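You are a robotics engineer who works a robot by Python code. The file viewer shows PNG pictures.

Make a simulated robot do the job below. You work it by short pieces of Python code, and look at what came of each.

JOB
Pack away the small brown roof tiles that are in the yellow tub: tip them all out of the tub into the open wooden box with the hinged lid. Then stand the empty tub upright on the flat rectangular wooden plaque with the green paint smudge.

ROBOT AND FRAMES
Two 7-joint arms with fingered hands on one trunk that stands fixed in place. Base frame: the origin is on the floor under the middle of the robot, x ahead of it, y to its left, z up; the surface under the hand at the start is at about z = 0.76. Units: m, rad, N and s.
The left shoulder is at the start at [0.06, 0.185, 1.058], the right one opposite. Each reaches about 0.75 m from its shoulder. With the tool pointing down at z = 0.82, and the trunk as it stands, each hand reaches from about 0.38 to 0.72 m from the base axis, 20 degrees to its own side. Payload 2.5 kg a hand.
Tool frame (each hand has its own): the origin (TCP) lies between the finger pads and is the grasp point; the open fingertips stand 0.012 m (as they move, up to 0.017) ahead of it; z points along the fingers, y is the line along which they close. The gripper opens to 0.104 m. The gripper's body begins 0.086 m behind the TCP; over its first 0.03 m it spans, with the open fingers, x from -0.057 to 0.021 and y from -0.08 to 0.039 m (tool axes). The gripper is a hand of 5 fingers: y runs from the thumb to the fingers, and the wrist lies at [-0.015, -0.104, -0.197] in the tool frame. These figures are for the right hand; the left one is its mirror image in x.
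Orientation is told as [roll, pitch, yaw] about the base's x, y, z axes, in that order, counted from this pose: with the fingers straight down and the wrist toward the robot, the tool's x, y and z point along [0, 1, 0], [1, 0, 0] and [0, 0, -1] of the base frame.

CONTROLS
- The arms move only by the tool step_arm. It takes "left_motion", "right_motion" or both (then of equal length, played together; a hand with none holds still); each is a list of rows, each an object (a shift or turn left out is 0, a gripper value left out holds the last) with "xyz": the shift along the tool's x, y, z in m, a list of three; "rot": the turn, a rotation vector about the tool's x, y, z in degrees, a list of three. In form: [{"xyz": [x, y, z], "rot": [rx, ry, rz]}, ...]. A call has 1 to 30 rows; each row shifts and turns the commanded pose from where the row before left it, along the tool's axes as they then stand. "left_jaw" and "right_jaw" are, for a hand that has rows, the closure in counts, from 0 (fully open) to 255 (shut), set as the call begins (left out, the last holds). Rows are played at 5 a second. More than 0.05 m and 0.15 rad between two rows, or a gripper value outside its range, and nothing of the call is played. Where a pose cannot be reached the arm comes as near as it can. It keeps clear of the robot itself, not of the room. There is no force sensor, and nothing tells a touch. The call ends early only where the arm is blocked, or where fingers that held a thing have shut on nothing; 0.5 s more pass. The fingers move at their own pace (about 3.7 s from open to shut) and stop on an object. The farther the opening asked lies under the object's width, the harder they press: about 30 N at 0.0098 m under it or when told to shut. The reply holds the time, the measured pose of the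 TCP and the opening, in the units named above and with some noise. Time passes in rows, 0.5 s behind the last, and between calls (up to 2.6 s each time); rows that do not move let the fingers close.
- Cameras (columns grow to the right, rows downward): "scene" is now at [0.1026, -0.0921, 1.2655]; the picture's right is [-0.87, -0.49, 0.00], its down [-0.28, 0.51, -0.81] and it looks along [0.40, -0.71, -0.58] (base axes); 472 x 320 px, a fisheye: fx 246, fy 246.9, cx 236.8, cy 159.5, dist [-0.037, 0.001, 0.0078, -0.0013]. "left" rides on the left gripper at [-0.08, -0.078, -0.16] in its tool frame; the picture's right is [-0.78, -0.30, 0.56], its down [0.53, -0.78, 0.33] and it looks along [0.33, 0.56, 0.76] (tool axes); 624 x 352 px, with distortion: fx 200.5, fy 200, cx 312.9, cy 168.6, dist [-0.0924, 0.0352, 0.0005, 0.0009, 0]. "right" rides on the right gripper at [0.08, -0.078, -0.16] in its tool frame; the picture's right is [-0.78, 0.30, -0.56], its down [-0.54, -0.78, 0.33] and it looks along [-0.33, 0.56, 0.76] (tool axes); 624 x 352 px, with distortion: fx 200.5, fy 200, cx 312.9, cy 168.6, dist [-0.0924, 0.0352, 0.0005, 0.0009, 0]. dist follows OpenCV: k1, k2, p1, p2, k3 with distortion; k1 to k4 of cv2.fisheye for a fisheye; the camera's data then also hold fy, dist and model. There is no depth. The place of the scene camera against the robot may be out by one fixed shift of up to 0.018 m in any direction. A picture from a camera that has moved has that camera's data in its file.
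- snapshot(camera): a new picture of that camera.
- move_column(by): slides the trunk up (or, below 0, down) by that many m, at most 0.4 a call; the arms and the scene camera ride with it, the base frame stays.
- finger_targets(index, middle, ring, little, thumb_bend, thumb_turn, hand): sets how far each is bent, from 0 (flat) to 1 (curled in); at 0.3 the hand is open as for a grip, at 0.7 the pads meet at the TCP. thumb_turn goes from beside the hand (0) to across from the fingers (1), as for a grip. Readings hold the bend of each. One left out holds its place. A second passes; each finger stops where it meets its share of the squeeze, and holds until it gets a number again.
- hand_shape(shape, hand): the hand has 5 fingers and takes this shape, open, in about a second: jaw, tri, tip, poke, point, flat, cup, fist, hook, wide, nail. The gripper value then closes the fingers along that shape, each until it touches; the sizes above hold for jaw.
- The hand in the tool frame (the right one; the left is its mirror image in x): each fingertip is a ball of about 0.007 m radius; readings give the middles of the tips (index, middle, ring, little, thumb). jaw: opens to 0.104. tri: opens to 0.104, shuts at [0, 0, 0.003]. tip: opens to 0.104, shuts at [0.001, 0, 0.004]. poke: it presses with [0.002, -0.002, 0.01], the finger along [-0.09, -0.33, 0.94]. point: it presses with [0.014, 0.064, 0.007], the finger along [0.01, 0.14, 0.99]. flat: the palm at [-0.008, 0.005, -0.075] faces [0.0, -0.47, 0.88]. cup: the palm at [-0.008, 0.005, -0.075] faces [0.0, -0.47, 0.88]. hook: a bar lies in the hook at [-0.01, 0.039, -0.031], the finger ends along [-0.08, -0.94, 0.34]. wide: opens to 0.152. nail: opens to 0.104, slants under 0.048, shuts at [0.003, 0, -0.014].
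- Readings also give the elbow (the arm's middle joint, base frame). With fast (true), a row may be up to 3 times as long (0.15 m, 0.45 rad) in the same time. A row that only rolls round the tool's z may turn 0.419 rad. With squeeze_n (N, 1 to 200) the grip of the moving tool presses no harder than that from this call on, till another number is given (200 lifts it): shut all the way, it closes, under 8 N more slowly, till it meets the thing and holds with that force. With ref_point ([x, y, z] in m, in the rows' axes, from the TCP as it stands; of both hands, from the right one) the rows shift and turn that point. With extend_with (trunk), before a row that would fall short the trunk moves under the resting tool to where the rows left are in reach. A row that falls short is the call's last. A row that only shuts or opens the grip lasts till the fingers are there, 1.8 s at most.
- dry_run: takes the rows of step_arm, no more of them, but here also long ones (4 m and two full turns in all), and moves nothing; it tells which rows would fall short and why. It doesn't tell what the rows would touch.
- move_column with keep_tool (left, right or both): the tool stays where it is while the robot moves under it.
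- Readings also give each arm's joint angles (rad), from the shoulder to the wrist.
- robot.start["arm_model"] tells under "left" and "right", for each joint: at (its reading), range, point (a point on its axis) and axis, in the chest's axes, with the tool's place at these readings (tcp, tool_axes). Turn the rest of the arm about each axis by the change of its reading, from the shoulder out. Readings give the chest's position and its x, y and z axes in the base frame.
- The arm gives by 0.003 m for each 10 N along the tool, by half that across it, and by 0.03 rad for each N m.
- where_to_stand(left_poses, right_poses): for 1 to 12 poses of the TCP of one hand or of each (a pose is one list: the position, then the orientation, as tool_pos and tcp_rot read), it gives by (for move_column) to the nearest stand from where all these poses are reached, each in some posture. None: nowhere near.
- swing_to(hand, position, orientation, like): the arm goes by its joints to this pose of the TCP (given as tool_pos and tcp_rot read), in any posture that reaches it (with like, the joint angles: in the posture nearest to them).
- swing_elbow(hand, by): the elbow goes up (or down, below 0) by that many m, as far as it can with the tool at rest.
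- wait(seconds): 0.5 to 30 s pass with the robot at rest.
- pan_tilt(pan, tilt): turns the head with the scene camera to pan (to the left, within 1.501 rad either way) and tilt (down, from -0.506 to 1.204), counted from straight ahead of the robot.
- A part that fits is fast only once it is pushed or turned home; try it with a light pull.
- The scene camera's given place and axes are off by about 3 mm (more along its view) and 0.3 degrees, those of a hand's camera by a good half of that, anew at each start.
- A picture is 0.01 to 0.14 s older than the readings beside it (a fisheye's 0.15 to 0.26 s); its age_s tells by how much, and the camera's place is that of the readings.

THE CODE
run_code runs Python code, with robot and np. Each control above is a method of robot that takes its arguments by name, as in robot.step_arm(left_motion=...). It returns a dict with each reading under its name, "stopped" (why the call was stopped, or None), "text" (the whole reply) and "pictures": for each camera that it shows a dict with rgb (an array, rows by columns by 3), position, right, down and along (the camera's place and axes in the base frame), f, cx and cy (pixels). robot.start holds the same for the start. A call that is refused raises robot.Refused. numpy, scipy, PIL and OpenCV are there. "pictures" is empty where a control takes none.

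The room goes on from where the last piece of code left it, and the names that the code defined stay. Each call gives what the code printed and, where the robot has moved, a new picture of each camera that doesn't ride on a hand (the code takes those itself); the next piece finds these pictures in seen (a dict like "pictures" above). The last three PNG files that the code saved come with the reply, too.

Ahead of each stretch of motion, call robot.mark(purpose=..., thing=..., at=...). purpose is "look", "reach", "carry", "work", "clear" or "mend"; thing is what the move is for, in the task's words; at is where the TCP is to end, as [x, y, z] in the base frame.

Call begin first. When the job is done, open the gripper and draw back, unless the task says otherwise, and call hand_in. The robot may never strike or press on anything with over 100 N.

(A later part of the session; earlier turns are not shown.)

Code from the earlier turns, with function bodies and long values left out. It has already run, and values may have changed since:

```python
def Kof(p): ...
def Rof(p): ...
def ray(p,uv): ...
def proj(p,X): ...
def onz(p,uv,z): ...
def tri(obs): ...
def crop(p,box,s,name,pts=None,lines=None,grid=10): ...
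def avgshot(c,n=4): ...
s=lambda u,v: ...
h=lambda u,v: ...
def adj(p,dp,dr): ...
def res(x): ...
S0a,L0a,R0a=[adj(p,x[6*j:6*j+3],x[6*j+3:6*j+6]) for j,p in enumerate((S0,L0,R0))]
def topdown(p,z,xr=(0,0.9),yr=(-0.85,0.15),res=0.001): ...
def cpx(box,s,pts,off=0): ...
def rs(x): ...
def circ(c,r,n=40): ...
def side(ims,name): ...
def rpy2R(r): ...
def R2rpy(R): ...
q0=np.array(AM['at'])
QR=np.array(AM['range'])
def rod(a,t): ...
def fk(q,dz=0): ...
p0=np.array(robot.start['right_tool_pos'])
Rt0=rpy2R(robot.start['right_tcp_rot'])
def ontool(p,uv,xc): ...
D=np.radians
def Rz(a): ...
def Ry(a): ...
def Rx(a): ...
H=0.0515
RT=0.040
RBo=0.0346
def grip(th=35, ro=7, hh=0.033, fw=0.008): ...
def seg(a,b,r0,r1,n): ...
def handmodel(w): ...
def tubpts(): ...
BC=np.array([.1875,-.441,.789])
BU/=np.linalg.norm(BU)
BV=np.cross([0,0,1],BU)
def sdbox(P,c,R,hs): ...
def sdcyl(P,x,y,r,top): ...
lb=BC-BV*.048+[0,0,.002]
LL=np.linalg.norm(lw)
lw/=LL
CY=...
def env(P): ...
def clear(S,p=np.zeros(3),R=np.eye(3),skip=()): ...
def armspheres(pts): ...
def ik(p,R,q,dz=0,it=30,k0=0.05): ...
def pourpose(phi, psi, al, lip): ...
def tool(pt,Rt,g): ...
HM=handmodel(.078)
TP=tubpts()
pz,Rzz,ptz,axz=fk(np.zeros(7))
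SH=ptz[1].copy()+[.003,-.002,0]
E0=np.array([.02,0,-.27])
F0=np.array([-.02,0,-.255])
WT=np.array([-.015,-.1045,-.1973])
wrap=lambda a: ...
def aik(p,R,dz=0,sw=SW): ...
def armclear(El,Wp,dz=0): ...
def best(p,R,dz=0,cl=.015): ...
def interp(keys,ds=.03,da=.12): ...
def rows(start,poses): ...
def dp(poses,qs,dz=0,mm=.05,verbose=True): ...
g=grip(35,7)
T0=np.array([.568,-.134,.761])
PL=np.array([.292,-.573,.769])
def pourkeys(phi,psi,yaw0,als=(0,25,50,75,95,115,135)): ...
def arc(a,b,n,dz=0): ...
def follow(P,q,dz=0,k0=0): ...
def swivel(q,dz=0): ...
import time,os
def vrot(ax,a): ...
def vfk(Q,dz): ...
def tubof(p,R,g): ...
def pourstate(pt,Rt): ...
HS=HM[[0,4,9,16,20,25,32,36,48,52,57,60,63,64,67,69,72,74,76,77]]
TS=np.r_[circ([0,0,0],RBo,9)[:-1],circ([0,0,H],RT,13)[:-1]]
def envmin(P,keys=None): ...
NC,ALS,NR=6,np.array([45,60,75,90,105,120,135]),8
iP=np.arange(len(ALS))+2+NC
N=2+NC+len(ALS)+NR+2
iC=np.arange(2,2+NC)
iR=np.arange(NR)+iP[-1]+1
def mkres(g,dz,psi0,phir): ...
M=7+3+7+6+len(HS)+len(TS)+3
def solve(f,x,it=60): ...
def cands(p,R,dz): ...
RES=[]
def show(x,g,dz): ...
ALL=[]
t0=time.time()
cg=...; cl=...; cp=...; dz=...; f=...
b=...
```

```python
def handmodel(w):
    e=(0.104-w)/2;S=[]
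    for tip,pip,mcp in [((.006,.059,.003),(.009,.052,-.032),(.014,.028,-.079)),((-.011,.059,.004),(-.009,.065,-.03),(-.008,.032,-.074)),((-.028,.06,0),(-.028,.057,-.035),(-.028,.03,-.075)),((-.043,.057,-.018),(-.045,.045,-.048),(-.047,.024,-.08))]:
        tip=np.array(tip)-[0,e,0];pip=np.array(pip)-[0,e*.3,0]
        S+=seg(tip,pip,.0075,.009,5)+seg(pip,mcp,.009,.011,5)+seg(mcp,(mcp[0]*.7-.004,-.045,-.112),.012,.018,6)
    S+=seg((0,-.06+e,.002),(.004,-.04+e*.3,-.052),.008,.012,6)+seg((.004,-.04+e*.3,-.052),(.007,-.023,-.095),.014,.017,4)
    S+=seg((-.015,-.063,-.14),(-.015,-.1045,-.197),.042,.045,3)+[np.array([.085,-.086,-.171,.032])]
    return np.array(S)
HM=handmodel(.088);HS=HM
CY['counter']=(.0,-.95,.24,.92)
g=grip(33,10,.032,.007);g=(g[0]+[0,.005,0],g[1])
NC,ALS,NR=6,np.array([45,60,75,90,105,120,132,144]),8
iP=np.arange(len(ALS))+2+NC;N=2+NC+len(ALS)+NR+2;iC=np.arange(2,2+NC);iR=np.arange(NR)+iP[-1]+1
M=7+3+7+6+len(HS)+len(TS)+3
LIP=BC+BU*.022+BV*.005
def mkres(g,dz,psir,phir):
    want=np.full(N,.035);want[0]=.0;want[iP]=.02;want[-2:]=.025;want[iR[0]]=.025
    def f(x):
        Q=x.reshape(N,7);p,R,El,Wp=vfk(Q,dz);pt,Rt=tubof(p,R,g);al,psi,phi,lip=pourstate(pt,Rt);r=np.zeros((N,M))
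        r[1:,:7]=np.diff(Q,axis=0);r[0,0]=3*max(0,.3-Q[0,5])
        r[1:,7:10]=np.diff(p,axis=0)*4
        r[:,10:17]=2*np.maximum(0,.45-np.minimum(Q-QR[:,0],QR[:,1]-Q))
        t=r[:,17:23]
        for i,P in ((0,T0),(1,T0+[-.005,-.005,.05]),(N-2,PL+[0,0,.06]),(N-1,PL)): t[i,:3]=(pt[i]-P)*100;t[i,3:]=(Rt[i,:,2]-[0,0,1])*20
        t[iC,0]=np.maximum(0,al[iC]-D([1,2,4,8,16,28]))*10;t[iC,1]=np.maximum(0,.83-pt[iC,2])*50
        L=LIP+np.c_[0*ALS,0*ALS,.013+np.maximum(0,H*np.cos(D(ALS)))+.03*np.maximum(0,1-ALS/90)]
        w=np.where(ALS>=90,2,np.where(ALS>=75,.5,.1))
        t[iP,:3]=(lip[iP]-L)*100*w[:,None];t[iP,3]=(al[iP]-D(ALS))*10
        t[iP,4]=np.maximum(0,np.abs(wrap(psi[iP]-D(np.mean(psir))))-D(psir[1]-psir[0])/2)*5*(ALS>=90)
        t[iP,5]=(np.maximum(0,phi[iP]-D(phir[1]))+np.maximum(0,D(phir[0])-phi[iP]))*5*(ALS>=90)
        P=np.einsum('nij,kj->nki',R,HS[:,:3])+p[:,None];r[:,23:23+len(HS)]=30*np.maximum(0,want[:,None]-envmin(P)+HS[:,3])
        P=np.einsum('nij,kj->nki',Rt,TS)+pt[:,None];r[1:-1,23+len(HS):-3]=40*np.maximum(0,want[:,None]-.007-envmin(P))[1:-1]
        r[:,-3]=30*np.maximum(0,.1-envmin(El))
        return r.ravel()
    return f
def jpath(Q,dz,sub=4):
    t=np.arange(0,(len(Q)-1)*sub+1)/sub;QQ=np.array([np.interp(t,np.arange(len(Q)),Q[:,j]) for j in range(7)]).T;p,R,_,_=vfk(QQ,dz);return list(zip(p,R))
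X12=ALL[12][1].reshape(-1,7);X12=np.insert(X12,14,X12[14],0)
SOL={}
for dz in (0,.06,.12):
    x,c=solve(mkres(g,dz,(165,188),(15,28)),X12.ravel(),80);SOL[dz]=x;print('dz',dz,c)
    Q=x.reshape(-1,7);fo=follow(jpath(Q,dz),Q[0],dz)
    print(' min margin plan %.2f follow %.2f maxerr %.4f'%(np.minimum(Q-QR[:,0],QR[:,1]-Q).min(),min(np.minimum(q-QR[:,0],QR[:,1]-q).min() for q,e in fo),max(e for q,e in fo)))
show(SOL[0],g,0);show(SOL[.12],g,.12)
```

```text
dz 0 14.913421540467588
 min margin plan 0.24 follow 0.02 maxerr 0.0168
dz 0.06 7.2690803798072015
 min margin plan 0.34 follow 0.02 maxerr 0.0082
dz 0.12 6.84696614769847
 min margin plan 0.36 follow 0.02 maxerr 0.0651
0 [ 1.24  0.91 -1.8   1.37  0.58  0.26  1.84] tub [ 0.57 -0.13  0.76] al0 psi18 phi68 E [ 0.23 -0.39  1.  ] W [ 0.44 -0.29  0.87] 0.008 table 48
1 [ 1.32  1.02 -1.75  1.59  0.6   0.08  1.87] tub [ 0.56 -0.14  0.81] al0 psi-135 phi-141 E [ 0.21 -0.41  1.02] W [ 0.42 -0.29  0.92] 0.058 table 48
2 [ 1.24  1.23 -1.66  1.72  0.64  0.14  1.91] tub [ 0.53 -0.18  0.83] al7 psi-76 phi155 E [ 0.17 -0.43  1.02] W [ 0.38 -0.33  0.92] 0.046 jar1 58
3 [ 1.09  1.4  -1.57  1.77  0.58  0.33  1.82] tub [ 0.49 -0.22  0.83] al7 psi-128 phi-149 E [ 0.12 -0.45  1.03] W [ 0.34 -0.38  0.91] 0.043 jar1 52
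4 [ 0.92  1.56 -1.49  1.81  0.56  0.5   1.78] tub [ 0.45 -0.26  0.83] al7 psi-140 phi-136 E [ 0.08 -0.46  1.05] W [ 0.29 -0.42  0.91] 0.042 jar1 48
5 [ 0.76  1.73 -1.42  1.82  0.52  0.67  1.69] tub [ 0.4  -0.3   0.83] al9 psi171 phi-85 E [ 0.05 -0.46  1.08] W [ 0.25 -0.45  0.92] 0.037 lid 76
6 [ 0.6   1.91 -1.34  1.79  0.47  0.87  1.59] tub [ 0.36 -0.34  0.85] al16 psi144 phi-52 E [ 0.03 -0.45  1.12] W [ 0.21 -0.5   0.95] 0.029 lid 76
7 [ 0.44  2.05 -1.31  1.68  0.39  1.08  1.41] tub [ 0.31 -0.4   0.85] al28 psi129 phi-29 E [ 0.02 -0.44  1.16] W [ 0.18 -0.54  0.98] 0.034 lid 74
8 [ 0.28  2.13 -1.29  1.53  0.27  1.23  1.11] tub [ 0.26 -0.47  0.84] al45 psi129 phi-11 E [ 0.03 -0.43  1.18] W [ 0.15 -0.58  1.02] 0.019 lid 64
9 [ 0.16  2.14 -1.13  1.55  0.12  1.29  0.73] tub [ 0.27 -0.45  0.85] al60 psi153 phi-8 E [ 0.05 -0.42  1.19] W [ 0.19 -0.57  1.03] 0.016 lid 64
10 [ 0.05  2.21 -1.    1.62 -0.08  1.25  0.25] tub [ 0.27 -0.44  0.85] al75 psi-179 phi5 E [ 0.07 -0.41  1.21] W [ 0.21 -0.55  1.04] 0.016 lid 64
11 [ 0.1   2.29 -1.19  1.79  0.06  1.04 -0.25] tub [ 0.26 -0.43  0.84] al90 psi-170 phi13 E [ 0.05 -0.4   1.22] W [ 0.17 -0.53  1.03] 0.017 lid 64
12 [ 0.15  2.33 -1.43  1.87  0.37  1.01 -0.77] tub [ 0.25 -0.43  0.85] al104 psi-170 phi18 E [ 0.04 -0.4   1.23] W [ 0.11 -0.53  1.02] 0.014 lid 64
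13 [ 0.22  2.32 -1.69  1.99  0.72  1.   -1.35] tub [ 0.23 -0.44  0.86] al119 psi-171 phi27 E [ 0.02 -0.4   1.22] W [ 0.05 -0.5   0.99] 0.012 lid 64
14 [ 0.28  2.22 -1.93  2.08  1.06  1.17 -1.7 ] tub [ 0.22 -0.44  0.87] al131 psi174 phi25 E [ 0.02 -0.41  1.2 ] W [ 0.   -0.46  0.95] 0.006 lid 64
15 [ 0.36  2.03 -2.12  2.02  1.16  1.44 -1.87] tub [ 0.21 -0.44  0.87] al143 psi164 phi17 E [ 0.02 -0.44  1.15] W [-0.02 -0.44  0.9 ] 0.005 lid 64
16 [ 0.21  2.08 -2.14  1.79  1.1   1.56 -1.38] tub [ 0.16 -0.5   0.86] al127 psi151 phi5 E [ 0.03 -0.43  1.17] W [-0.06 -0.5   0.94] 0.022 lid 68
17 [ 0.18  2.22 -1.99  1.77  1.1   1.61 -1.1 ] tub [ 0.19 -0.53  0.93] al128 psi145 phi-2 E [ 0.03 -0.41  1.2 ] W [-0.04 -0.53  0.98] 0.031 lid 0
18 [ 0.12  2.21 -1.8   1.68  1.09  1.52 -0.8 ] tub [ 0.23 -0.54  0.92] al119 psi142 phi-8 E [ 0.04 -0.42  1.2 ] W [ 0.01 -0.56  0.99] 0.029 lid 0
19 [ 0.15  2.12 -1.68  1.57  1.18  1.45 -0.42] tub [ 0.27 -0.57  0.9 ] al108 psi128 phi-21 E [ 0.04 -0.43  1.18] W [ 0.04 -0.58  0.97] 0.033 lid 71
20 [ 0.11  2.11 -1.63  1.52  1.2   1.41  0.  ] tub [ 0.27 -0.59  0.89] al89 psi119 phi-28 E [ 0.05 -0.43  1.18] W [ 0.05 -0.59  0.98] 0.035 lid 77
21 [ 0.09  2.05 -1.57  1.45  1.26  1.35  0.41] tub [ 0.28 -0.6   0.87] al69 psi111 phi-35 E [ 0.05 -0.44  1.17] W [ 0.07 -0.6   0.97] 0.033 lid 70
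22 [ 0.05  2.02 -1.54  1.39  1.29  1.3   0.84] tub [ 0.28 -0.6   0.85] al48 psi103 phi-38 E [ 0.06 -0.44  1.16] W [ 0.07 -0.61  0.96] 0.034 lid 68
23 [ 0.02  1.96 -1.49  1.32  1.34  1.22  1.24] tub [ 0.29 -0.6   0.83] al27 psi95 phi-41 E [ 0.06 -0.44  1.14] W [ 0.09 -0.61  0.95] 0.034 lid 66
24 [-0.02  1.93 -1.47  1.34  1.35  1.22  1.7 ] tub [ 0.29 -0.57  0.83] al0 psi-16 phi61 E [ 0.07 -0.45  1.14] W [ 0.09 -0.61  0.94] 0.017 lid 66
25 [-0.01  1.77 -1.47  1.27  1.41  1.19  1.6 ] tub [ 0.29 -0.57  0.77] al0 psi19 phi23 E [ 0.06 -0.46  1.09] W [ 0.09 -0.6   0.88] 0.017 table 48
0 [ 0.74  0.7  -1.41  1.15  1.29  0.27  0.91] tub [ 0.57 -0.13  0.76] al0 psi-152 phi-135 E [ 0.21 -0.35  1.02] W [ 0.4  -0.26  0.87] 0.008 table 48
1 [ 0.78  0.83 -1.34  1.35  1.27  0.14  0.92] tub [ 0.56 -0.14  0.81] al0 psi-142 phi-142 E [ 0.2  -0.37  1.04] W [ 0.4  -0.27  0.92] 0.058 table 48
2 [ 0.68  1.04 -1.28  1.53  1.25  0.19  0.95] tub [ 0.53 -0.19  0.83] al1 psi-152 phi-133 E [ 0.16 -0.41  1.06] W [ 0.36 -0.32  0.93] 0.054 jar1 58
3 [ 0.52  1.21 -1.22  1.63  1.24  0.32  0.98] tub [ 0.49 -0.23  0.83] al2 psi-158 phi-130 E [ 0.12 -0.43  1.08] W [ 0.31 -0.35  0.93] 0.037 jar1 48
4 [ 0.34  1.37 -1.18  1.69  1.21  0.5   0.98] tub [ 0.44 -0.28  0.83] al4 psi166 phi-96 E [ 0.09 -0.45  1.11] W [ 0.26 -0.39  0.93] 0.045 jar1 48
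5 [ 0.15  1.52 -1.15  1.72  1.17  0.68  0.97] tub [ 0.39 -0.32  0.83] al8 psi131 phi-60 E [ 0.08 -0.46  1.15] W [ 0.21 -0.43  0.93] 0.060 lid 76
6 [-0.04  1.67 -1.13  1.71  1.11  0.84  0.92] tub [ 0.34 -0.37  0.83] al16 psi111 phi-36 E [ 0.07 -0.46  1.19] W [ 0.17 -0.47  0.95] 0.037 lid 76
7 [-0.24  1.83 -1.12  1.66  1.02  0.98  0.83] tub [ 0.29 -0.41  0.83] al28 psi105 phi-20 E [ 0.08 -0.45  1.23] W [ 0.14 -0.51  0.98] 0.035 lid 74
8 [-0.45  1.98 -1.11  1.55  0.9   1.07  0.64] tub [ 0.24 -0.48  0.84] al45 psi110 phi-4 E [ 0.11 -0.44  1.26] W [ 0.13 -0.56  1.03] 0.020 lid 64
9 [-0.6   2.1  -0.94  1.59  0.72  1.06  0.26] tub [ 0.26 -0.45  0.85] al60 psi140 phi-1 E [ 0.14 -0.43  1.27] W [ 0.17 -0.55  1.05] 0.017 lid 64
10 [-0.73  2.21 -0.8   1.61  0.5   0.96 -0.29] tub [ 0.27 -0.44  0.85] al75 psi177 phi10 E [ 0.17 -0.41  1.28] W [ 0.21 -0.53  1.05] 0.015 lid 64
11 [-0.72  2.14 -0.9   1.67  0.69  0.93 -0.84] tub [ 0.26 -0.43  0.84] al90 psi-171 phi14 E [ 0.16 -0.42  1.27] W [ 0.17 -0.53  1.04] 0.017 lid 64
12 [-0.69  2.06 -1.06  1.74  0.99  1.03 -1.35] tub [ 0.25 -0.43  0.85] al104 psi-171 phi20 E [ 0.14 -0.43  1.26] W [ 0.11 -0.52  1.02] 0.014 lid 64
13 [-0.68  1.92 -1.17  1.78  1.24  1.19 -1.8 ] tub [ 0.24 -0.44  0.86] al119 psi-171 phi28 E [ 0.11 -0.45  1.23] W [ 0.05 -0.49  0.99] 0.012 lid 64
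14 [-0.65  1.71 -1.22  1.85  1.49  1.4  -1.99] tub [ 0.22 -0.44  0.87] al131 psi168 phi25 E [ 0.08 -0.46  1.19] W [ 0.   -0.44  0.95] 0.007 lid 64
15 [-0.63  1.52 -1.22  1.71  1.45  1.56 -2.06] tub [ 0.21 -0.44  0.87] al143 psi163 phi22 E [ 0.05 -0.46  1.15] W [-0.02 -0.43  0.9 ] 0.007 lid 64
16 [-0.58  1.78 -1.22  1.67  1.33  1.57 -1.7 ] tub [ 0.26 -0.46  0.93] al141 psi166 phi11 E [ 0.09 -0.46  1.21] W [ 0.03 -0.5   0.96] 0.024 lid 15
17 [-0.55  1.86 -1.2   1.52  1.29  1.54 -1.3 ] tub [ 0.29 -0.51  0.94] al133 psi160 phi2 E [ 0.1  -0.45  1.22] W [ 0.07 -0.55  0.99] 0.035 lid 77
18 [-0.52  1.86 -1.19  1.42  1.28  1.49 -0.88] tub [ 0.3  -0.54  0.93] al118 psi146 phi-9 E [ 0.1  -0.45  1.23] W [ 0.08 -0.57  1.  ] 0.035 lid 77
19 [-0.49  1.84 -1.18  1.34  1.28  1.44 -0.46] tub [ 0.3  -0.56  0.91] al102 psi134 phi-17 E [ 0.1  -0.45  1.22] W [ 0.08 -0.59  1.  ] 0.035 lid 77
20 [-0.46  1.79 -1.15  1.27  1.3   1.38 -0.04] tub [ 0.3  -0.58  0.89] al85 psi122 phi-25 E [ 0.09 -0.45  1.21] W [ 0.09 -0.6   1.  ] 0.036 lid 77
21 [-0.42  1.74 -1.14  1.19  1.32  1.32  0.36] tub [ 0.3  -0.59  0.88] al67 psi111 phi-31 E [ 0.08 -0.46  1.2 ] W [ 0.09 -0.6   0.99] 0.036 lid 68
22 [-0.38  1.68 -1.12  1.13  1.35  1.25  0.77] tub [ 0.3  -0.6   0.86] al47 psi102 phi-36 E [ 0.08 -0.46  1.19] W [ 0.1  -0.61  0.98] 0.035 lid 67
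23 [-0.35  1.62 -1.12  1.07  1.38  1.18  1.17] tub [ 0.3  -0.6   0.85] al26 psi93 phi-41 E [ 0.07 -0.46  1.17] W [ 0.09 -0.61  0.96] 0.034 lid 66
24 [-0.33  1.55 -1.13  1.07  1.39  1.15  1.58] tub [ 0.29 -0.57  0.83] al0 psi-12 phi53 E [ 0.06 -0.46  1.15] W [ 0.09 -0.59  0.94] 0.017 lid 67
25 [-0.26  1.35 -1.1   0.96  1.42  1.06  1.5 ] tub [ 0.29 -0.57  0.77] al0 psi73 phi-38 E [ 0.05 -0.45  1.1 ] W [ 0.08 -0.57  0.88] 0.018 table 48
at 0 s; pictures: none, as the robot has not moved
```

```python
def clr3(pt,Rt,g,S=None):
    S=HM if S is None else S
    p,R=tool(pt,Rt,g);e=env(S[:,:3]@R.T+p);e2=env(TP[:,:3]@Rt.T+pt)
    return min((e['lid']-S[:,3]).min(),e2['lid'].min()),(e['box']-S[:,3]).min(),(e['table']-S[:,3]).min()
for al in (90,115,135,150):
    print('al',al,'  psi',list(range(155,206,10)))
    for phi in (15,25,35,45,55):
        print(phi,' | '.join('%3d %3d %3d'%tuple(1000*np.array(clr3(*pourpose(phi,psi,al,LIP+[0,0,.013]),g))) for psi in range(155,206,10)))
Q=SOL[.12].reshape(-1,7);fo=follow(jpath(Q,.12),Q[0],.12)
for k in range(0,len(fo),8): print(k//4,fo[k][0].round(2),Q[k//4].round(2))
# lid outline check
lidc=[lb-BU*.059,lb+BU*.059,lb+BU*.059+lw*LL,lb-BU*.059+lw*LL,lb-BU*.059]
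boxc=[BC+BU*a*.059+BV*b*.0425 for a,b in ((1,1),(1,-1),(-1,-1),(-1,1),(1,1))]
dense=lambda L:np.concatenate([np.linspace(a,b,10) for a,b in zip(L[:-1],L[1:])])
side([crop(S0a,(230,180,340,285),8,None,lines=[dense(lidc),dense(boxc)]),crop(R0a,(175,235,295,352),7,None,lines=[dense(lidc),dense(boxc)])],'a.png')
```

```text
al 90   psi [155, 165, 175, 185, 195, 205]
15  -3  21  50 |   0  21  50 |   5  21  50 |  13  21  50 |  22  21  50 |  28  21  50
25   0  15  44 |   4  15  44 |   9  15  44 |  17  15  44 |  25  15  44 |  29  15  44
35   6   9  38 |  10   9  38 |  15   9  38 |  22   9  38 |  26   9  38 |  29   9  38
45  13   4  33 |  17   4  33 |  21   4  33 |  23   4  33 |  25   4  33 |  29   4  33
55  18   1  30 |  21   1  30 |  22   1  30 |  23   1  30 |  25   1  30 |  29   1  30
al 115   psi [155, 165, 175, 185, 195, 205]
15   2  23  52 |   2  23  52 |   4  23  52 |   7  23  52 |   6  23  52 |   0  23  52
25   7  17  46 |   7  17  46 |   8  17  46 |  10  17  46 |  14  17  46 |   8  17  46
35  13  12  41 |  12  12  41 |  13  12  41 |  14  12  41 |  18  12  41 |  17  12  41
45  21   8  37 |  19   8  37 |  19   8  37 |  18   8  37 |  18   8  37 |  20   8  37
55  24   5  34 |  21   5  34 |  19   5  34 |  18   5  34 |  18   5  34 |  20   5  34
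al 135   psi [155, 165, 175, 185, 195, 205]
15   6  22  51 |   3  22  51 |   1  22  38 |  -1  22  31 | -14  22  31 | -17  22  31
25  11  17  46 |   6  17  46 |   4  17  46 |   3  17  43 |  -2  17  41 | -17  17  41
35  17  13  42 |  12  13  42 |   8  13  42 |   6  13  42 |   5  13  42 |  -5  13  42
45  24  10  39 |  19  10  39 |  14  10  39 |  10  10  39 |   9  10  39 |   3  10  39
55  24   5  34 |  20   5  34 |  16   5  34 |  13   5  34 |  11   5  34 |   9   5  34
al 150   psi [155, 165, 175, 185, 195, 205]
15   7  11  42 |   2  11  30 |  -1  12  -1 | -10  12 -21 | -14  12 -21 | -11  11 -21
25  12  11  38 |   5   8  38 |   0   9  22 |  -2   9  -7 | -14   9 -14 | -12   9 -14
35  18   9  35 |  10   5  35 |   4   5  35 |   0   5  15 |  -6   5  -8 | -17   5  -9
45  23   4  31 |  16   3  31 |   9   0  31 |   2   2  31 |  -1   2   7 | -10   2  -6
55  23   0  27 |  18   0  27 |  13  -3  27 |   7  -3  27 |   1  -2  26 |  -2  -2   0
0 [ 0.76  0.7  -1.43  1.13  1.27  0.28  0.95] [ 0.74  0.7  -1.41  1.15  1.29  0.27  0.91]
2 [ 0.77  1.05 -1.39  1.51  1.3   0.23  0.95] [ 0.68  1.04 -1.28  1.53  1.25  0.19  0.95]
4 [ 0.58  1.37 -1.46  1.68  1.26  0.55  0.97] [ 0.34  1.37 -1.18  1.69  1.21  0.5   0.98]
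6 [ 0.45  1.65 -1.57  1.69  1.04  0.79  0.97] [-0.04  1.67 -1.13  1.71  1.11  0.84  0.92]
8 [ 0.31  1.9  -1.51  1.54  0.44  0.89  0.93] [-0.45  1.98 -1.11  1.55  0.9   1.07  0.64]
10 [ 0.23  1.87 -1.13  1.59 -0.43  0.95  0.4 ] [-0.73  2.21 -0.8   1.61  0.5   0.96 -0.29]
12 [ 0.66  1.96 -1.79  1.73  0.08  0.72 -0.69] [-0.69  2.06 -1.06  1.74  0.99  1.03 -1.35]
14 [ 1.5   2.29 -2.55  1.85  0.55  0.65 -1.47] [-0.65  1.71 -1.22  1.85  1.49  1.4  -1.99]
16 [ 1.74  2.35 -2.44  1.66  0.07  0.89 -0.9 ] [-0.58  1.78 -1.22  1.67  1.33  1.57 -1.7 ]
18 [ 1.54  2.06 -2.29  1.41  0.23  0.99 -0.32] [-0.52  1.86 -1.19  1.42  1.28  1.49 -0.88]
20 [ 1.45  1.91 -2.32  1.25  0.49  0.99  0.3 ] [-0.46  1.79 -1.15  1.27  1.3   1.38 -0.04]
22 [ 1.47  1.78 -2.52  1.11  0.85  1.    0.92] [-0.38  1.68 -1.12  1.13  1.35  1.25  0.77]
24 [ 1.02  1.52 -2.55  1.05  1.47  1.19  1.59] [-0.33  1.55 -1.13  1.07  1.39  1.15  1.58]
at 0 s; pictures: a.png
```

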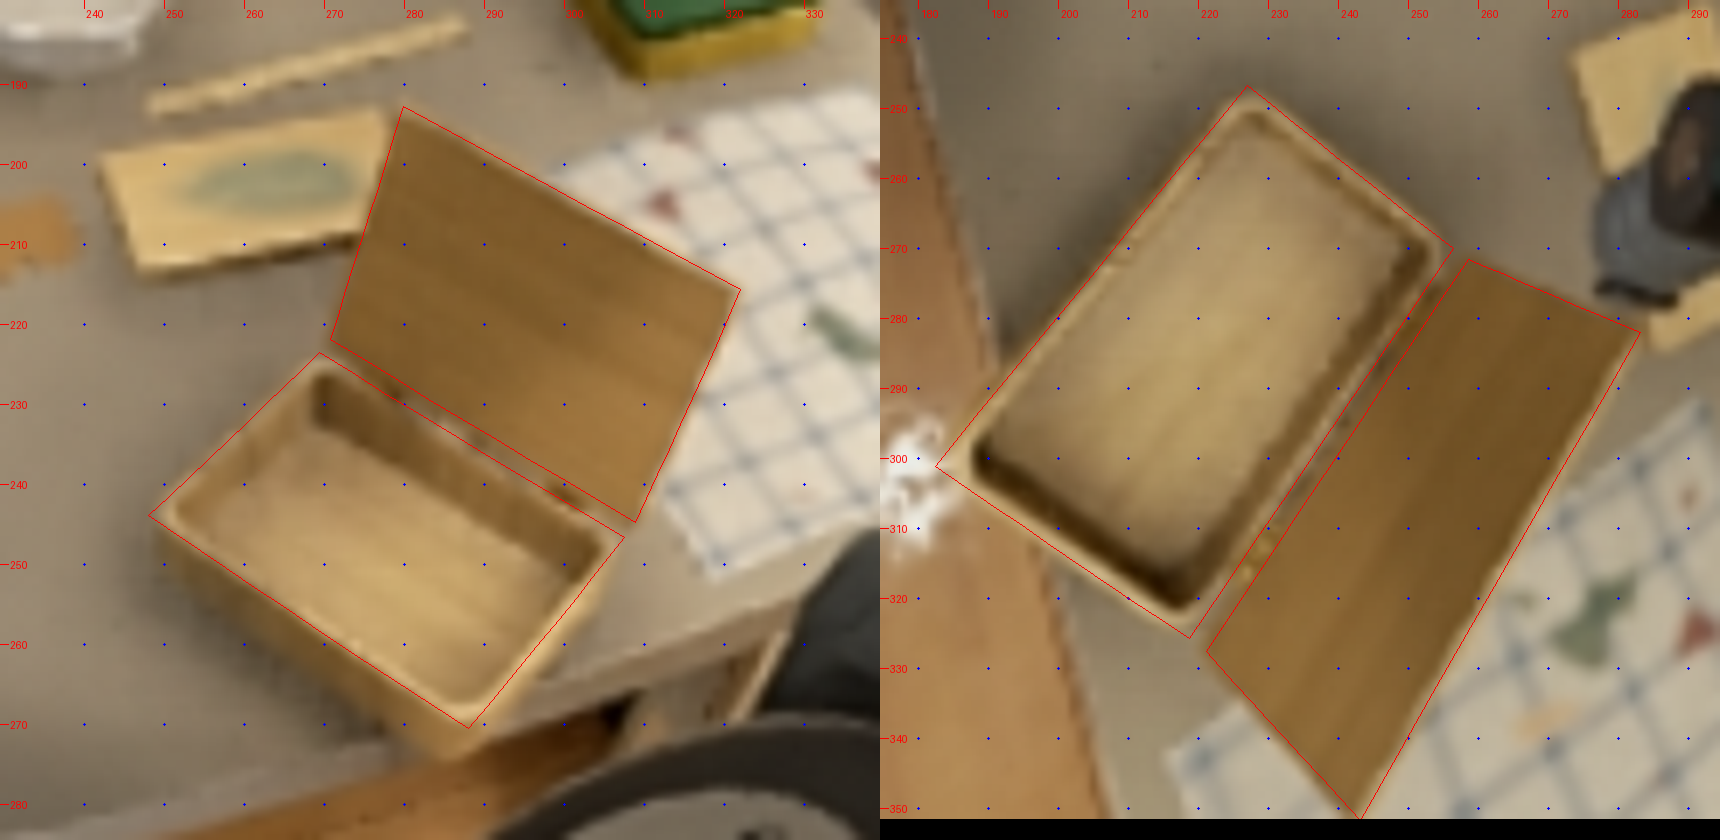

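```python
def nullv(Q):
    R=np.tile(np.eye(3),(len(Q),1,1));A=[];Rl=[]
    for j,ax in enumerate((1,0,2,1,2,1,2)):
        A.append(-R[:,:,ax]);R=R@vrot(ax,-Q[:,j]);Rl.append(R)
    El=Rl[2]@E0;Wp=El+Rl[3]@F0;J=np.zeros((len(Q),6,7))
    for j in range(7):
        J[:,3:,j]=A[j]
        if j<4:J[:,:3,j]=np.cross(A[j],Wp if j<3 else Wp-El)
    n=np.stack([(-1)**j*np.linalg.det(np.delete(J,j,2)) for j in range(7)],1);return n/np.linalg.norm(n,axis=1)[:,None]
def mkres2(*a):
    f0=mkres(*a)
    def f(x):
        r=f0(x).reshape(N,M);Q=x.reshape(N,7);r[1:,-1]=6*(nullv((Q[1:]+Q[:-1])/2)*np.diff(Q,axis=0)).sum(1);return r.ravel()
    return f
SOL2={}
for dz in (.06,.1,.14,.17):
    x,c=solve(mkres2(g,dz,(158,185),(33,38)),SOL[.12],100);SOL2[dz]=x;print('dz',dz,c)
    Q=x.reshape(-1,7);fo=follow(jpath(Q,dz),Q[0],dz)
    print(' min margin plan %.2f follow %.2f maxerr %.4f'%(np.minimum(Q-QR[:,0],QR[:,1]-Q).min(),min(np.minimum(q-QR[:,0],QR[:,1]-q).min() for q,e in fo),max(e for q,e in fo)),Q[0].round(2))
show(SOL2[.14],g,.14)
```

```text
dz 0.06 13.013026388469456
 min margin plan 0.12 follow 0.02 maxerr 0.0001 [ 0.86  0.84 -1.44  1.35  1.27  0.16  0.97]
dz 0.1 9.278934616233679
 min margin plan 0.19 follow 0.02 maxerr 0.0002 [ 0.71  0.74 -1.31  1.23  1.28  0.19  0.86]
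dz 0.14 9.651327838805624
 min margin plan 0.30 follow 0.34 maxerr 0.0000 [ 0.58  0.62 -1.16  1.09  1.2   0.22  0.83]
dz 0.17 9.380388995162653
 min margin plan 0.43 follow 0.45 maxerr 0.0000 [ 0.49  0.5  -1.04  0.98  1.28  0.26  0.66]
0 [ 0.58  0.62 -1.16  1.09  1.2   0.22  0.83] tub [ 0.57 -0.13  0.76] al0 psi-154 phi-136 E [ 0.2  -0.33  1.01] W [ 0.39 -0.25  0.87] 0.008 table 48
1 [ 0.57  0.75 -1.05  1.32  1.25  0.06  0.77] tub [ 0.56 -0.14  0.81] al0 psi-143 phi-144 E [ 0.18 -0.36  1.03] W [ 0.39 -0.26  0.92] 0.058 table 48
2 [ 0.39  0.94 -0.91  1.51  1.3   0.1   0.73] tub [ 0.53 -0.19  0.83] al1 psi-172 phi-117 E [ 0.14 -0.4   1.04] W [ 0.35 -0.31  0.93] 0.055 jar1 55
3 [ 0.17  1.1  -0.82  1.63  1.38  0.24  0.7 ] tub [ 0.48 -0.24  0.83] al2 psi-160 phi-133 E [ 0.1  -0.42  1.07] W [ 0.3  -0.34  0.93] 0.035 jar1 48
4 [-0.04  1.24 -0.78  1.71  1.47  0.48  0.68] tub [ 0.44 -0.28  0.83] al4 psi-176 phi-123 E [ 0.07 -0.44  1.1 ] W [ 0.25 -0.37  0.92] 0.043 jar1 32
5 [-0.23  1.38 -0.8   1.75  1.52  0.75  0.63] tub [ 0.4  -0.33  0.83] al8 psi141 phi-84 E [ 0.06 -0.45  1.13] W [ 0.19 -0.39  0.92] 0.062 blacklid 64
6 [-0.38  1.56 -0.88  1.77  1.57  0.97  0.57] tub [ 0.35 -0.38  0.83] al15 psi109 phi-52 E [ 0.07 -0.46  1.18] W [ 0.14 -0.42  0.93] 0.048 lid 76
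7 [-0.49  1.77 -1.02  1.78  1.58  1.11  0.51] tub [ 0.29 -0.44  0.84] al28 psi92 phi-29 E [ 0.09 -0.46  1.22] W [ 0.1  -0.47  0.97] 0.034 lid 63
8 [-0.58  1.95 -1.18  1.72  1.54  1.14  0.45] tub [ 0.22 -0.51  0.85] al44 psi83 phi-10 E [ 0.11 -0.45  1.26] W [ 0.07 -0.52  1.02] 0.017 lid 64
9 [-0.72  2.22 -1.15  1.65  1.14  1.12  0.26] tub [ 0.22 -0.52  0.88] al60 psi113 phi6 E [ 0.17 -0.41  1.3 ] W [ 0.12 -0.55  1.09] 0.011 lid 64
10 [-0.79  2.27 -0.85  1.79  0.94  0.77 -0.41] tub [ 0.26 -0.46  0.85] al76 psi157 phi16 E [ 0.19 -0.4   1.3 ] W [ 0.18 -0.5   1.06] 0.006 lid 64
11 [-0.54  2.11 -0.94  1.92  0.92  0.47 -1.13] tub [ 0.26 -0.44  0.84] al90 psi-175 phi29 E [ 0.14 -0.43  1.3 ] W [ 0.16 -0.47  1.05] 0.013 box 0
12 [-0.28  1.97 -1.27  1.9   1.11  0.66 -1.59] tub [ 0.25 -0.44  0.85] al104 psi-173 phi30 E [ 0.09 -0.44  1.28] W [ 0.1  -0.48  1.03] 0.014 box 0
13 [-0.22  1.82 -1.48  1.83  1.29  0.99 -1.92] tub [ 0.23 -0.44  0.86] al119 psi-174 phi32 E [ 0.07 -0.45  1.24] W [ 0.04 -0.47  0.99] 0.013 lid 64
14 [-0.22  1.64 -1.58  1.85  1.55  1.3  -2.13] tub [ 0.22 -0.44  0.87] al131 psi171 phi32 E [ 0.06 -0.46  1.2 ] W [ 0.   -0.42  0.95] 0.010 lid 64
15 [-0.25  1.45 -1.59  1.77  1.65  1.56 -2.23] tub [ 0.21 -0.44  0.87] al142 psi161 phi30 E [ 0.05 -0.45  1.15] W [-0.02 -0.39  0.91] 0.012 lid 64
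16 [-0.21  1.62 -1.56  1.75  1.45  1.57 -1.89] tub [ 0.25 -0.46  0.92] al145 psi153 phi9 E [ 0.06 -0.46  1.19] W [ 0.01 -0.45  0.94] 0.024 lid 64
17 [-0.19  1.73 -1.52  1.67  1.34  1.57 -1.49] tub [ 0.26 -0.48  0.95] al137 psi145 phi-6 E [ 0.07 -0.46  1.22] W [ 0.03 -0.49  0.97] 0.035 lid 77
18 [-0.19  1.8  -1.48  1.51  1.3   1.52 -1.08] tub [ 0.28 -0.53  0.95] al126 psi141 phi-11 E [ 0.07 -0.45  1.24] W [ 0.05 -0.55  1.  ] 0.035 lid 77
19 [-0.2   1.78 -1.43  1.39  1.3   1.46 -0.65] tub [ 0.29 -0.56  0.94] al110 psi131 phi-19 E [ 0.07 -0.46  1.23] W [ 0.06 -0.57  1.  ] 0.035 lid 77
20 [-0.19  1.74 -1.38  1.29  1.31  1.4  -0.21] tub [ 0.29 -0.58  0.91] al92 psi121 phi-27 E [ 0.07 -0.46  1.22] W [ 0.07 -0.58  1.  ] 0.035 lid 77
21 [-0.18  1.68 -1.34  1.19  1.33  1.32  0.23] tub [ 0.29 -0.6   0.89] al72 psi111 phi-33 E [ 0.07 -0.46  1.21] W [ 0.08 -0.59  0.99] 0.038 lid 67
22 [-0.17  1.62 -1.31  1.1   1.35  1.25  0.68] tub [ 0.29 -0.6   0.87] al50 psi102 phi-38 E [ 0.07 -0.46  1.19] W [ 0.09 -0.6   0.98] 0.035 lid 67
23 [-0.15  1.55 -1.29  1.02  1.38  1.17  1.12] tub [ 0.3  -0.61  0.85] al28 psi94 phi-42 E [ 0.06 -0.46  1.17] W [ 0.09 -0.6   0.97] 0.034 lid 66
24 [-0.15  1.47 -1.29  1.    1.39  1.14  1.58] tub [ 0.29 -0.57  0.83] al0 psi-14 phi54 E [ 0.06 -0.45  1.15] W [ 0.09 -0.59  0.94] 0.017 lid 67
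25 [-0.12  1.27 -1.27  0.85  1.44  1.08  1.52] tub [ 0.29 -0.57  0.77] al0 psi63 phi-28 E [ 0.06 -0.44  1.1 ] W [ 0.08 -0.56  0.88] 0.018 table 48
at 0 s; pictures: none, as the robot has not moved
```

```python
LE=np.concatenate([np.linspace(lidc[1],lidc[2],8),np.linspace(lidc[2],lidc[3],10)[1:]])
def tubsd(pt,Rt,P=LE):
    L=np.einsum('nkj,nji->nki',P[None]-pt[:,None],Rt);a=np.hypot(L[...,0],L[...,1])-RT;b=np.abs(L[...,2]-H/2)-H/2
    return np.hypot(np.maximum(a,0),np.maximum(b,0))+np.minimum(np.maximum(a,b),0)
def mkres3(g,dz,*a):
    f0=mkres2(g,dz,*a)
    def f(x):
        r=f0(x).reshape(N,M);Q=x.reshape(N,7);p,R,_,_=vfk(Q,dz);pt,Rt=tubof(p,R,g)
        wl=np.full(N,.04);wl[iP[3:]]=.015;wl[iP[2]]=.025;wl[iR[0]]=.02;wl[-2:]=0
        r[:,-2]=60*np.maximum(0,wl-tubsd(pt,Rt).min(1))
        r[:iP[-1],-3]=40*np.maximum(0,-(pt[:iP[-1]]-BC)@BV)
        return r.ravel()
    return f
SOL3={}
for dz in (.15,.17,.19):
    x,c=solve(mkres3(g,dz,(158,185),(33,38)),SOL2[.17],100);SOL3[dz]=x;print('dz',dz,c)
    Q=x.reshape(-1,7);fo=follow(jpath(Q,dz),Q[0],dz)
    print(' min margin plan %.2f follow %.2f maxerr %.4f'%(np.minimum(Q-QR[:,0],QR[:,1]-Q).min(),min(np.minimum(q-QR[:,0],QR[:,1]-q).min() for q,e in fo),max(e for q,e in fo)),Q[0].round(2))
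show(SOL3[.17],g,.17)
Q=SOL3[.17].reshape(-1,7);p,R,_,_=vfk(Q,.17);pt,Rt=tubof(p,R,g);print(np.degrees(np.arctan2(Rt[[0,-1],1,0],Rt[[0,-1],0,0])))
print(robot.where_to_stand(right_poses=[[float(v) for v in np.r_[p[i],R2rpy(R[i])]] for i in (0,4,6,8,10,11,12,13,14,15,20,25)])['text'])
```

```text
dz 0.15 8.528324926640188
 min margin plan 0.29 follow 0.34 maxerr 0.0000 [ 0.53  0.57 -1.08  1.07  1.28  0.22  0.7 ]
dz 0.17 8.454745379249797
 min margin plan 0.31 follow 0.36 maxerr 0.0000 [ 0.47  0.49 -0.99  0.98  1.26  0.24  0.64]
dz 0.19 8.677391001961343
 min margin plan 0.28 follow 0.31 maxerr 0.0000 [ 0.41  0.39 -0.88  0.9   1.31  0.28  0.51]
0 [ 0.47  0.49 -0.99  0.98  1.26  0.24  0.64] tub [ 0.57 -0.13  0.76] al0 psi-160 phi-137 E [ 0.18 -0.3   1.01] W [ 0.38 -0.23  0.87] 0.008 table 48
1 [ 0.47  0.64 -0.94  1.23  1.3   0.09  0.61] tub [ 0.56 -0.14  0.81] al0 psi-147 phi-144 E [ 0.17 -0.34  1.03] W [ 0.39 -0.25  0.92] 0.058 table 48
2 [ 0.31  0.83 -0.84  1.43  1.35  0.12  0.6 ] tub [ 0.53 -0.19  0.83] al1 psi-154 phi-138 E [ 0.13 -0.38  1.05] W [ 0.35 -0.29  0.93] 0.057 jar1 55
3 [ 0.11  0.97 -0.77  1.56  1.4   0.26  0.6 ] tub [ 0.48 -0.23  0.83] al2 psi-160 phi-136 E [ 0.1  -0.4   1.07] W [ 0.3  -0.32  0.93] 0.039 jar1 48
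4 [-0.09  1.1  -0.72  1.65  1.44  0.46  0.59] tub [ 0.44 -0.27  0.83] al4 psi173 phi-114 E [ 0.06 -0.42  1.09] W [ 0.24 -0.35  0.92] 0.049 jar1 32
5 [-0.29  1.24 -0.71  1.7   1.46  0.68  0.56] tub [ 0.39 -0.31  0.83] al8 psi133 phi-76 E [ 0.05 -0.44  1.13] W [ 0.19 -0.37  0.92] 0.062 blacklid 64
6 [-0.47  1.4  -0.74  1.73  1.47  0.88  0.5 ] tub [ 0.34 -0.35  0.83] al16 psi109 phi-50 E [ 0.05 -0.45  1.17] W [ 0.14 -0.4   0.94] 0.058 blacklid 64
7 [-0.61  1.61 -0.83  1.73  1.47  1.02  0.42] tub [ 0.29 -0.4   0.83] al28 psi97 phi-30 E [ 0.07 -0.46  1.22] W [ 0.1  -0.44  0.96] 0.048 lid 75
8 [-0.7   1.85 -0.97  1.71  1.4   1.07  0.29] tub [ 0.24 -0.45  0.84] al45 psi97 phi-12 E [ 0.11 -0.45  1.27] W [ 0.08 -0.49  1.01] 0.046 box 64
9 [-0.74  2.02 -0.91  1.78  1.28  0.88  0.02] tub [ 0.24 -0.46  0.85] al60 psi113 phi0 E [ 0.14 -0.44  1.3 ] W [ 0.12 -0.49  1.05] 0.035 lid 64
10 [-0.84  2.22 -0.74  1.82  1.02  0.54 -0.5 ] tub [ 0.26 -0.46  0.85] al76 psi155 phi23 E [ 0.19 -0.41  1.32] W [ 0.19 -0.48  1.07] 0.007 lid 64
11 [-0.6   2.   -0.85  1.86  0.93  0.4  -1.16] tub [ 0.26 -0.44  0.84] al90 psi-176 phi29 E [ 0.13 -0.44  1.3 ] W [ 0.16 -0.47  1.05] 0.012 box 0
12 [-0.39  1.86 -1.16  1.82  1.14  0.65 -1.62] tub [ 0.25 -0.44  0.85] al104 psi-173 phi30 E [ 0.09 -0.45  1.28] W [ 0.1  -0.48  1.03] 0.014 box 0
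13 [-0.37  1.71 -1.32  1.74  1.31  0.99 -1.94] tub [ 0.23 -0.44  0.86] al119 psi-174 phi33 E [ 0.07 -0.46  1.24] W [ 0.04 -0.47  0.99] 0.013 lid 64
14 [-0.4   1.53 -1.37  1.74  1.56  1.27 -2.13] tub [ 0.22 -0.44  0.87] al131 psi170 phi32 E [ 0.05 -0.46  1.2 ] W [ 0.   -0.42  0.95] 0.010 lid 64
15 [-0.41  1.33 -1.36  1.65  1.63  1.5  -2.22] tub [ 0.21 -0.44  0.87] al143 psi160 phi30 E [ 0.03 -0.44  1.15] W [-0.01 -0.39  0.91] 0.012 lid 64
16 [-0.38  1.52 -1.34  1.6   1.47  1.56 -1.86] tub [ 0.25 -0.47  0.93] al147 psi152 phi10 E [ 0.05 -0.46  1.19] W [ 0.02 -0.46  0.94] 0.024 lid 66
17 [-0.37  1.65 -1.32  1.44  1.4   1.54 -1.46] tub [ 0.27 -0.53  0.96] al141 psi150 phi2 E [ 0.07 -0.46  1.23] W [ 0.04 -0.53  0.98] 0.034 lid 77
18 [-0.36  1.66 -1.3   1.33  1.37  1.5  -1.02] tub [ 0.28 -0.56  0.95] al126 psi137 phi-11 E [ 0.07 -0.46  1.23] W [ 0.05 -0.56  1.  ] 0.035 lid 77
19 [-0.35  1.65 -1.27  1.23  1.34  1.44 -0.58] tub [ 0.28 -0.58  0.93] al109 psi127 phi-21 E [ 0.07 -0.46  1.23] W [ 0.06 -0.58  1.  ] 0.035 lid 77
20 [-0.32  1.6  -1.23  1.14  1.33  1.38 -0.14] tub [ 0.29 -0.6   0.91] al90 psi117 phi-29 E [ 0.07 -0.46  1.22] W [ 0.07 -0.59  1.  ] 0.035 lid 77
21 [-0.29  1.54 -1.2   1.04  1.32  1.31  0.3 ] tub [ 0.29 -0.61  0.89] al70 psi109 phi-35 E [ 0.06 -0.46  1.2 ] W [ 0.08 -0.6   0.99] 0.045 lid 67
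22 [-0.25  1.48 -1.17  0.94  1.3   1.24  0.74] tub [ 0.29 -0.61  0.87] al49 psi102 phi-40 E [ 0.06 -0.45  1.18] W [ 0.08 -0.6   0.98] 0.038 lid 67
23 [-0.2   1.4  -1.17  0.85  1.28  1.16  1.19] tub [ 0.3  -0.61  0.85] al26 psi95 phi-44 E [ 0.06 -0.45  1.16] W [ 0.09 -0.6   0.96] 0.034 lid 66
24 [-0.16  1.32 -1.19  0.8   1.25  1.12  1.65] tub [ 0.29 -0.57  0.83] al0 psi-17 phi59 E [ 0.06 -0.44  1.14] W [ 0.09 -0.59  0.94] 0.017 lid 67
25 [-0.1   1.09 -1.17  0.59  1.28  1.06  1.62] tub [ 0.29 -0.57  0.77] al0 psi44 phi-10 E [ 0.06 -0.42  1.09] W [ 0.08 -0.56  0.88] 0.018 table 48
[62.7715 33.9805]
by: 0.0
at 0 s; pictures: scene
```

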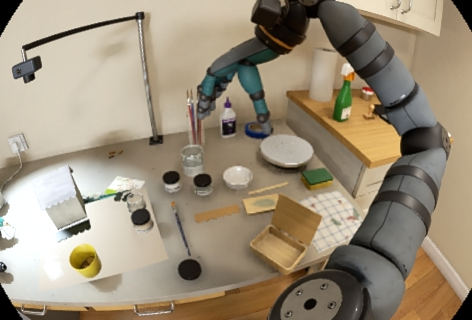

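```python
DZ=.16
def mkres4(g,dz,*a):
    f0=mkres3(g,dz,*a)
    def f(x):
        r=f0(x).reshape(N,M);Q=x.reshape(N,7);p,R,_,_=vfk(Q[:2],dz);pt,Rt=tubof(p,R,g)
        r[0,17:20]=(pt[0]-T0-[0,0,dz])*100;r[1,17:20]=0
        return r.ravel()
    return f
x4,c=solve(mkres4(g,DZ,(158,185),(33,38)),SOL3[.17],100);print(c)
Q4=x4.reshape(-1,7);show(x4[:7*16],g,DZ)
p,R,_,_=vfk(Q4,DZ);pt,Rt=tubof(p,R,g);print(np.degrees(np.arctan2(Rt[[0,-1],1,0],Rt[[0,-1],0,0])))
P=jpath(np.array([q0,Q4[0]]),0,24);fo=follow(P,q0)
for k in range(0,25,3): print(k,P[k][0].round(2),fo[k][0].round(2),round(fo[k][1],4))
```

```text
9.01963853915107
0 [ 1.14  0.94 -1.66  1.46  0.94  0.14  1.45] tub [ 0.57 -0.13  0.92] al0 psi-142 phi-134 E [ 0.22 -0.39  1.14] W [ 0.42 -0.28  1.03] 0.092 house 35
1 [ 0.86  0.99 -1.38  1.52  0.98  0.09  1.27] tub [ 0.55 -0.15  0.9 ] al0 psi28 phi50 E [ 0.19 -0.4   1.11] W [ 0.39 -0.29  1.  ] 0.102 house 20
2 [ 0.56  1.04 -1.11  1.57  1.02  0.1   1.12] tub [ 0.52 -0.18  0.87] al0 psi-30 phi105 E [ 0.15 -0.41  1.09] W [ 0.36 -0.31  0.98] 0.094 jar1 54
3 [ 0.26  1.08 -0.9   1.61  1.11  0.21  0.96] tub [ 0.48 -0.21  0.85] al1 psi-146 phi-141 E [ 0.11 -0.42  1.09] W [ 0.31 -0.33  0.95] 0.064 jar1 49
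4 [ 0.    1.15 -0.79  1.65  1.22  0.41  0.82] tub [ 0.45 -0.25  0.84] al4 psi-177 phi-116 E [ 0.08 -0.43  1.09] W [ 0.26 -0.35  0.93] 0.052 jar1 48
5 [-0.23  1.25 -0.75  1.69  1.32  0.65  0.69] tub [ 0.4  -0.29  0.83] al8 psi149 phi-87 E [ 0.05 -0.44  1.12] W [ 0.2  -0.38  0.92] 0.062 blacklid 64
6 [-0.42  1.41 -0.77  1.72  1.4   0.88  0.56] tub [ 0.35 -0.34  0.83] al16 psi120 phi-58 E [ 0.05 -0.45  1.16] W [ 0.15 -0.41  0.93] 0.056 blacklid 64
7 [-0.58  1.62 -0.87  1.73  1.44  1.05  0.43] tub [ 0.29 -0.4   0.83] al28 psi102 phi-34 E [ 0.07 -0.46  1.21] W [ 0.1  -0.45  0.96] 0.043 lid 75
8 [-0.67  1.88 -1.02  1.73  1.4   1.1   0.29] tub [ 0.24 -0.45  0.84] al45 psi98 phi-13 E [ 0.11 -0.45  1.26] W [ 0.08 -0.5   1.01] 0.046 box 64
9 [-0.72  2.05 -0.95  1.79  1.27  0.9   0.03] tub [ 0.24 -0.46  0.85] al60 psi114 phi0 E [ 0.14 -0.43  1.29] W [ 0.12 -0.5   1.05] 0.034 lid 64
10 [-0.81  2.24 -0.77  1.84  1.01  0.58 -0.48] tub [ 0.26 -0.46  0.85] al76 psi155 phi22 E [ 0.19 -0.41  1.32] W [ 0.19 -0.48  1.07] 0.007 lid 64
11 [-0.57  2.04 -0.89  1.88  0.94  0.42 -1.16] tub [ 0.26 -0.44  0.84] al90 psi-176 phi29 E [ 0.13 -0.44  1.3 ] W [ 0.16 -0.47  1.05] 0.013 box 0
12 [-0.35  1.9  -1.21  1.85  1.13  0.65 -1.62] tub [ 0.25 -0.44  0.85] al104 psi-173 phi30 E [ 0.09 -0.45  1.28] W [ 0.1  -0.48  1.03] 0.014 box 0
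13 [-0.32  1.75 -1.38  1.77  1.31  0.99 -1.94] tub [ 0.23 -0.44  0.86] al119 psi-174 phi33 E [ 0.07 -0.46  1.24] W [ 0.04 -0.47  0.99] 0.013 lid 64
14 [-0.34  1.57 -1.45  1.78  1.56  1.29 -2.13] tub [ 0.22 -0.44  0.87] al131 psi170 phi32 E [ 0.06 -0.46  1.2 ] W [ 0.   -0.42  0.95] 0.010 lid 64
15 [-0.36  1.37 -1.44  1.69  1.64  1.52 -2.22] tub [ 0.21 -0.44  0.87] al143 psi160 phi30 E [ 0.04 -0.45  1.15] W [-0.02 -0.39  0.91] 0.012 lid 64
[82.2112 34.2096]
0 [ 0.28 -0.41  1.11] [ 0.91  2.   -0.17  1.77  2.   -1.6   0.12] 0.0
3 [ 0.35 -0.42  1.07] [ 0.91  1.88 -0.34  1.73  1.88 -1.37  0.28] 0.0
6 [ 0.42 -0.43  1.03] [ 0.86  1.75 -0.46  1.69  1.76 -1.14  0.44] 0.0
9 [ 0.48 -0.42  0.98] [ 0.79  1.59 -0.51  1.65  1.6  -0.95  0.61] 0.0
12 [ 0.53 -0.39  0.94] [ 0.75  1.41 -0.57  1.6   1.42 -0.8   0.76] 0.0
15 [ 0.56 -0.35  0.89] [ 0.71  1.24 -0.62  1.56  1.27 -0.65  0.86] 0.0
18 [ 0.59 -0.28  0.85] [ 0.67  1.07 -0.66  1.52  1.2  -0.51  0.87] 0.0
21 [ 0.59 -0.21  0.82] [ 0.63  0.92 -0.72  1.48  1.31 -0.38  0.7 ] 0.0
24 [ 0.56 -0.13  0.79] [ 0.57  0.77 -0.73  1.44  1.68 -0.36  0.25] 0.0
at 0 s; pictures: none, as the robot has not moved
```

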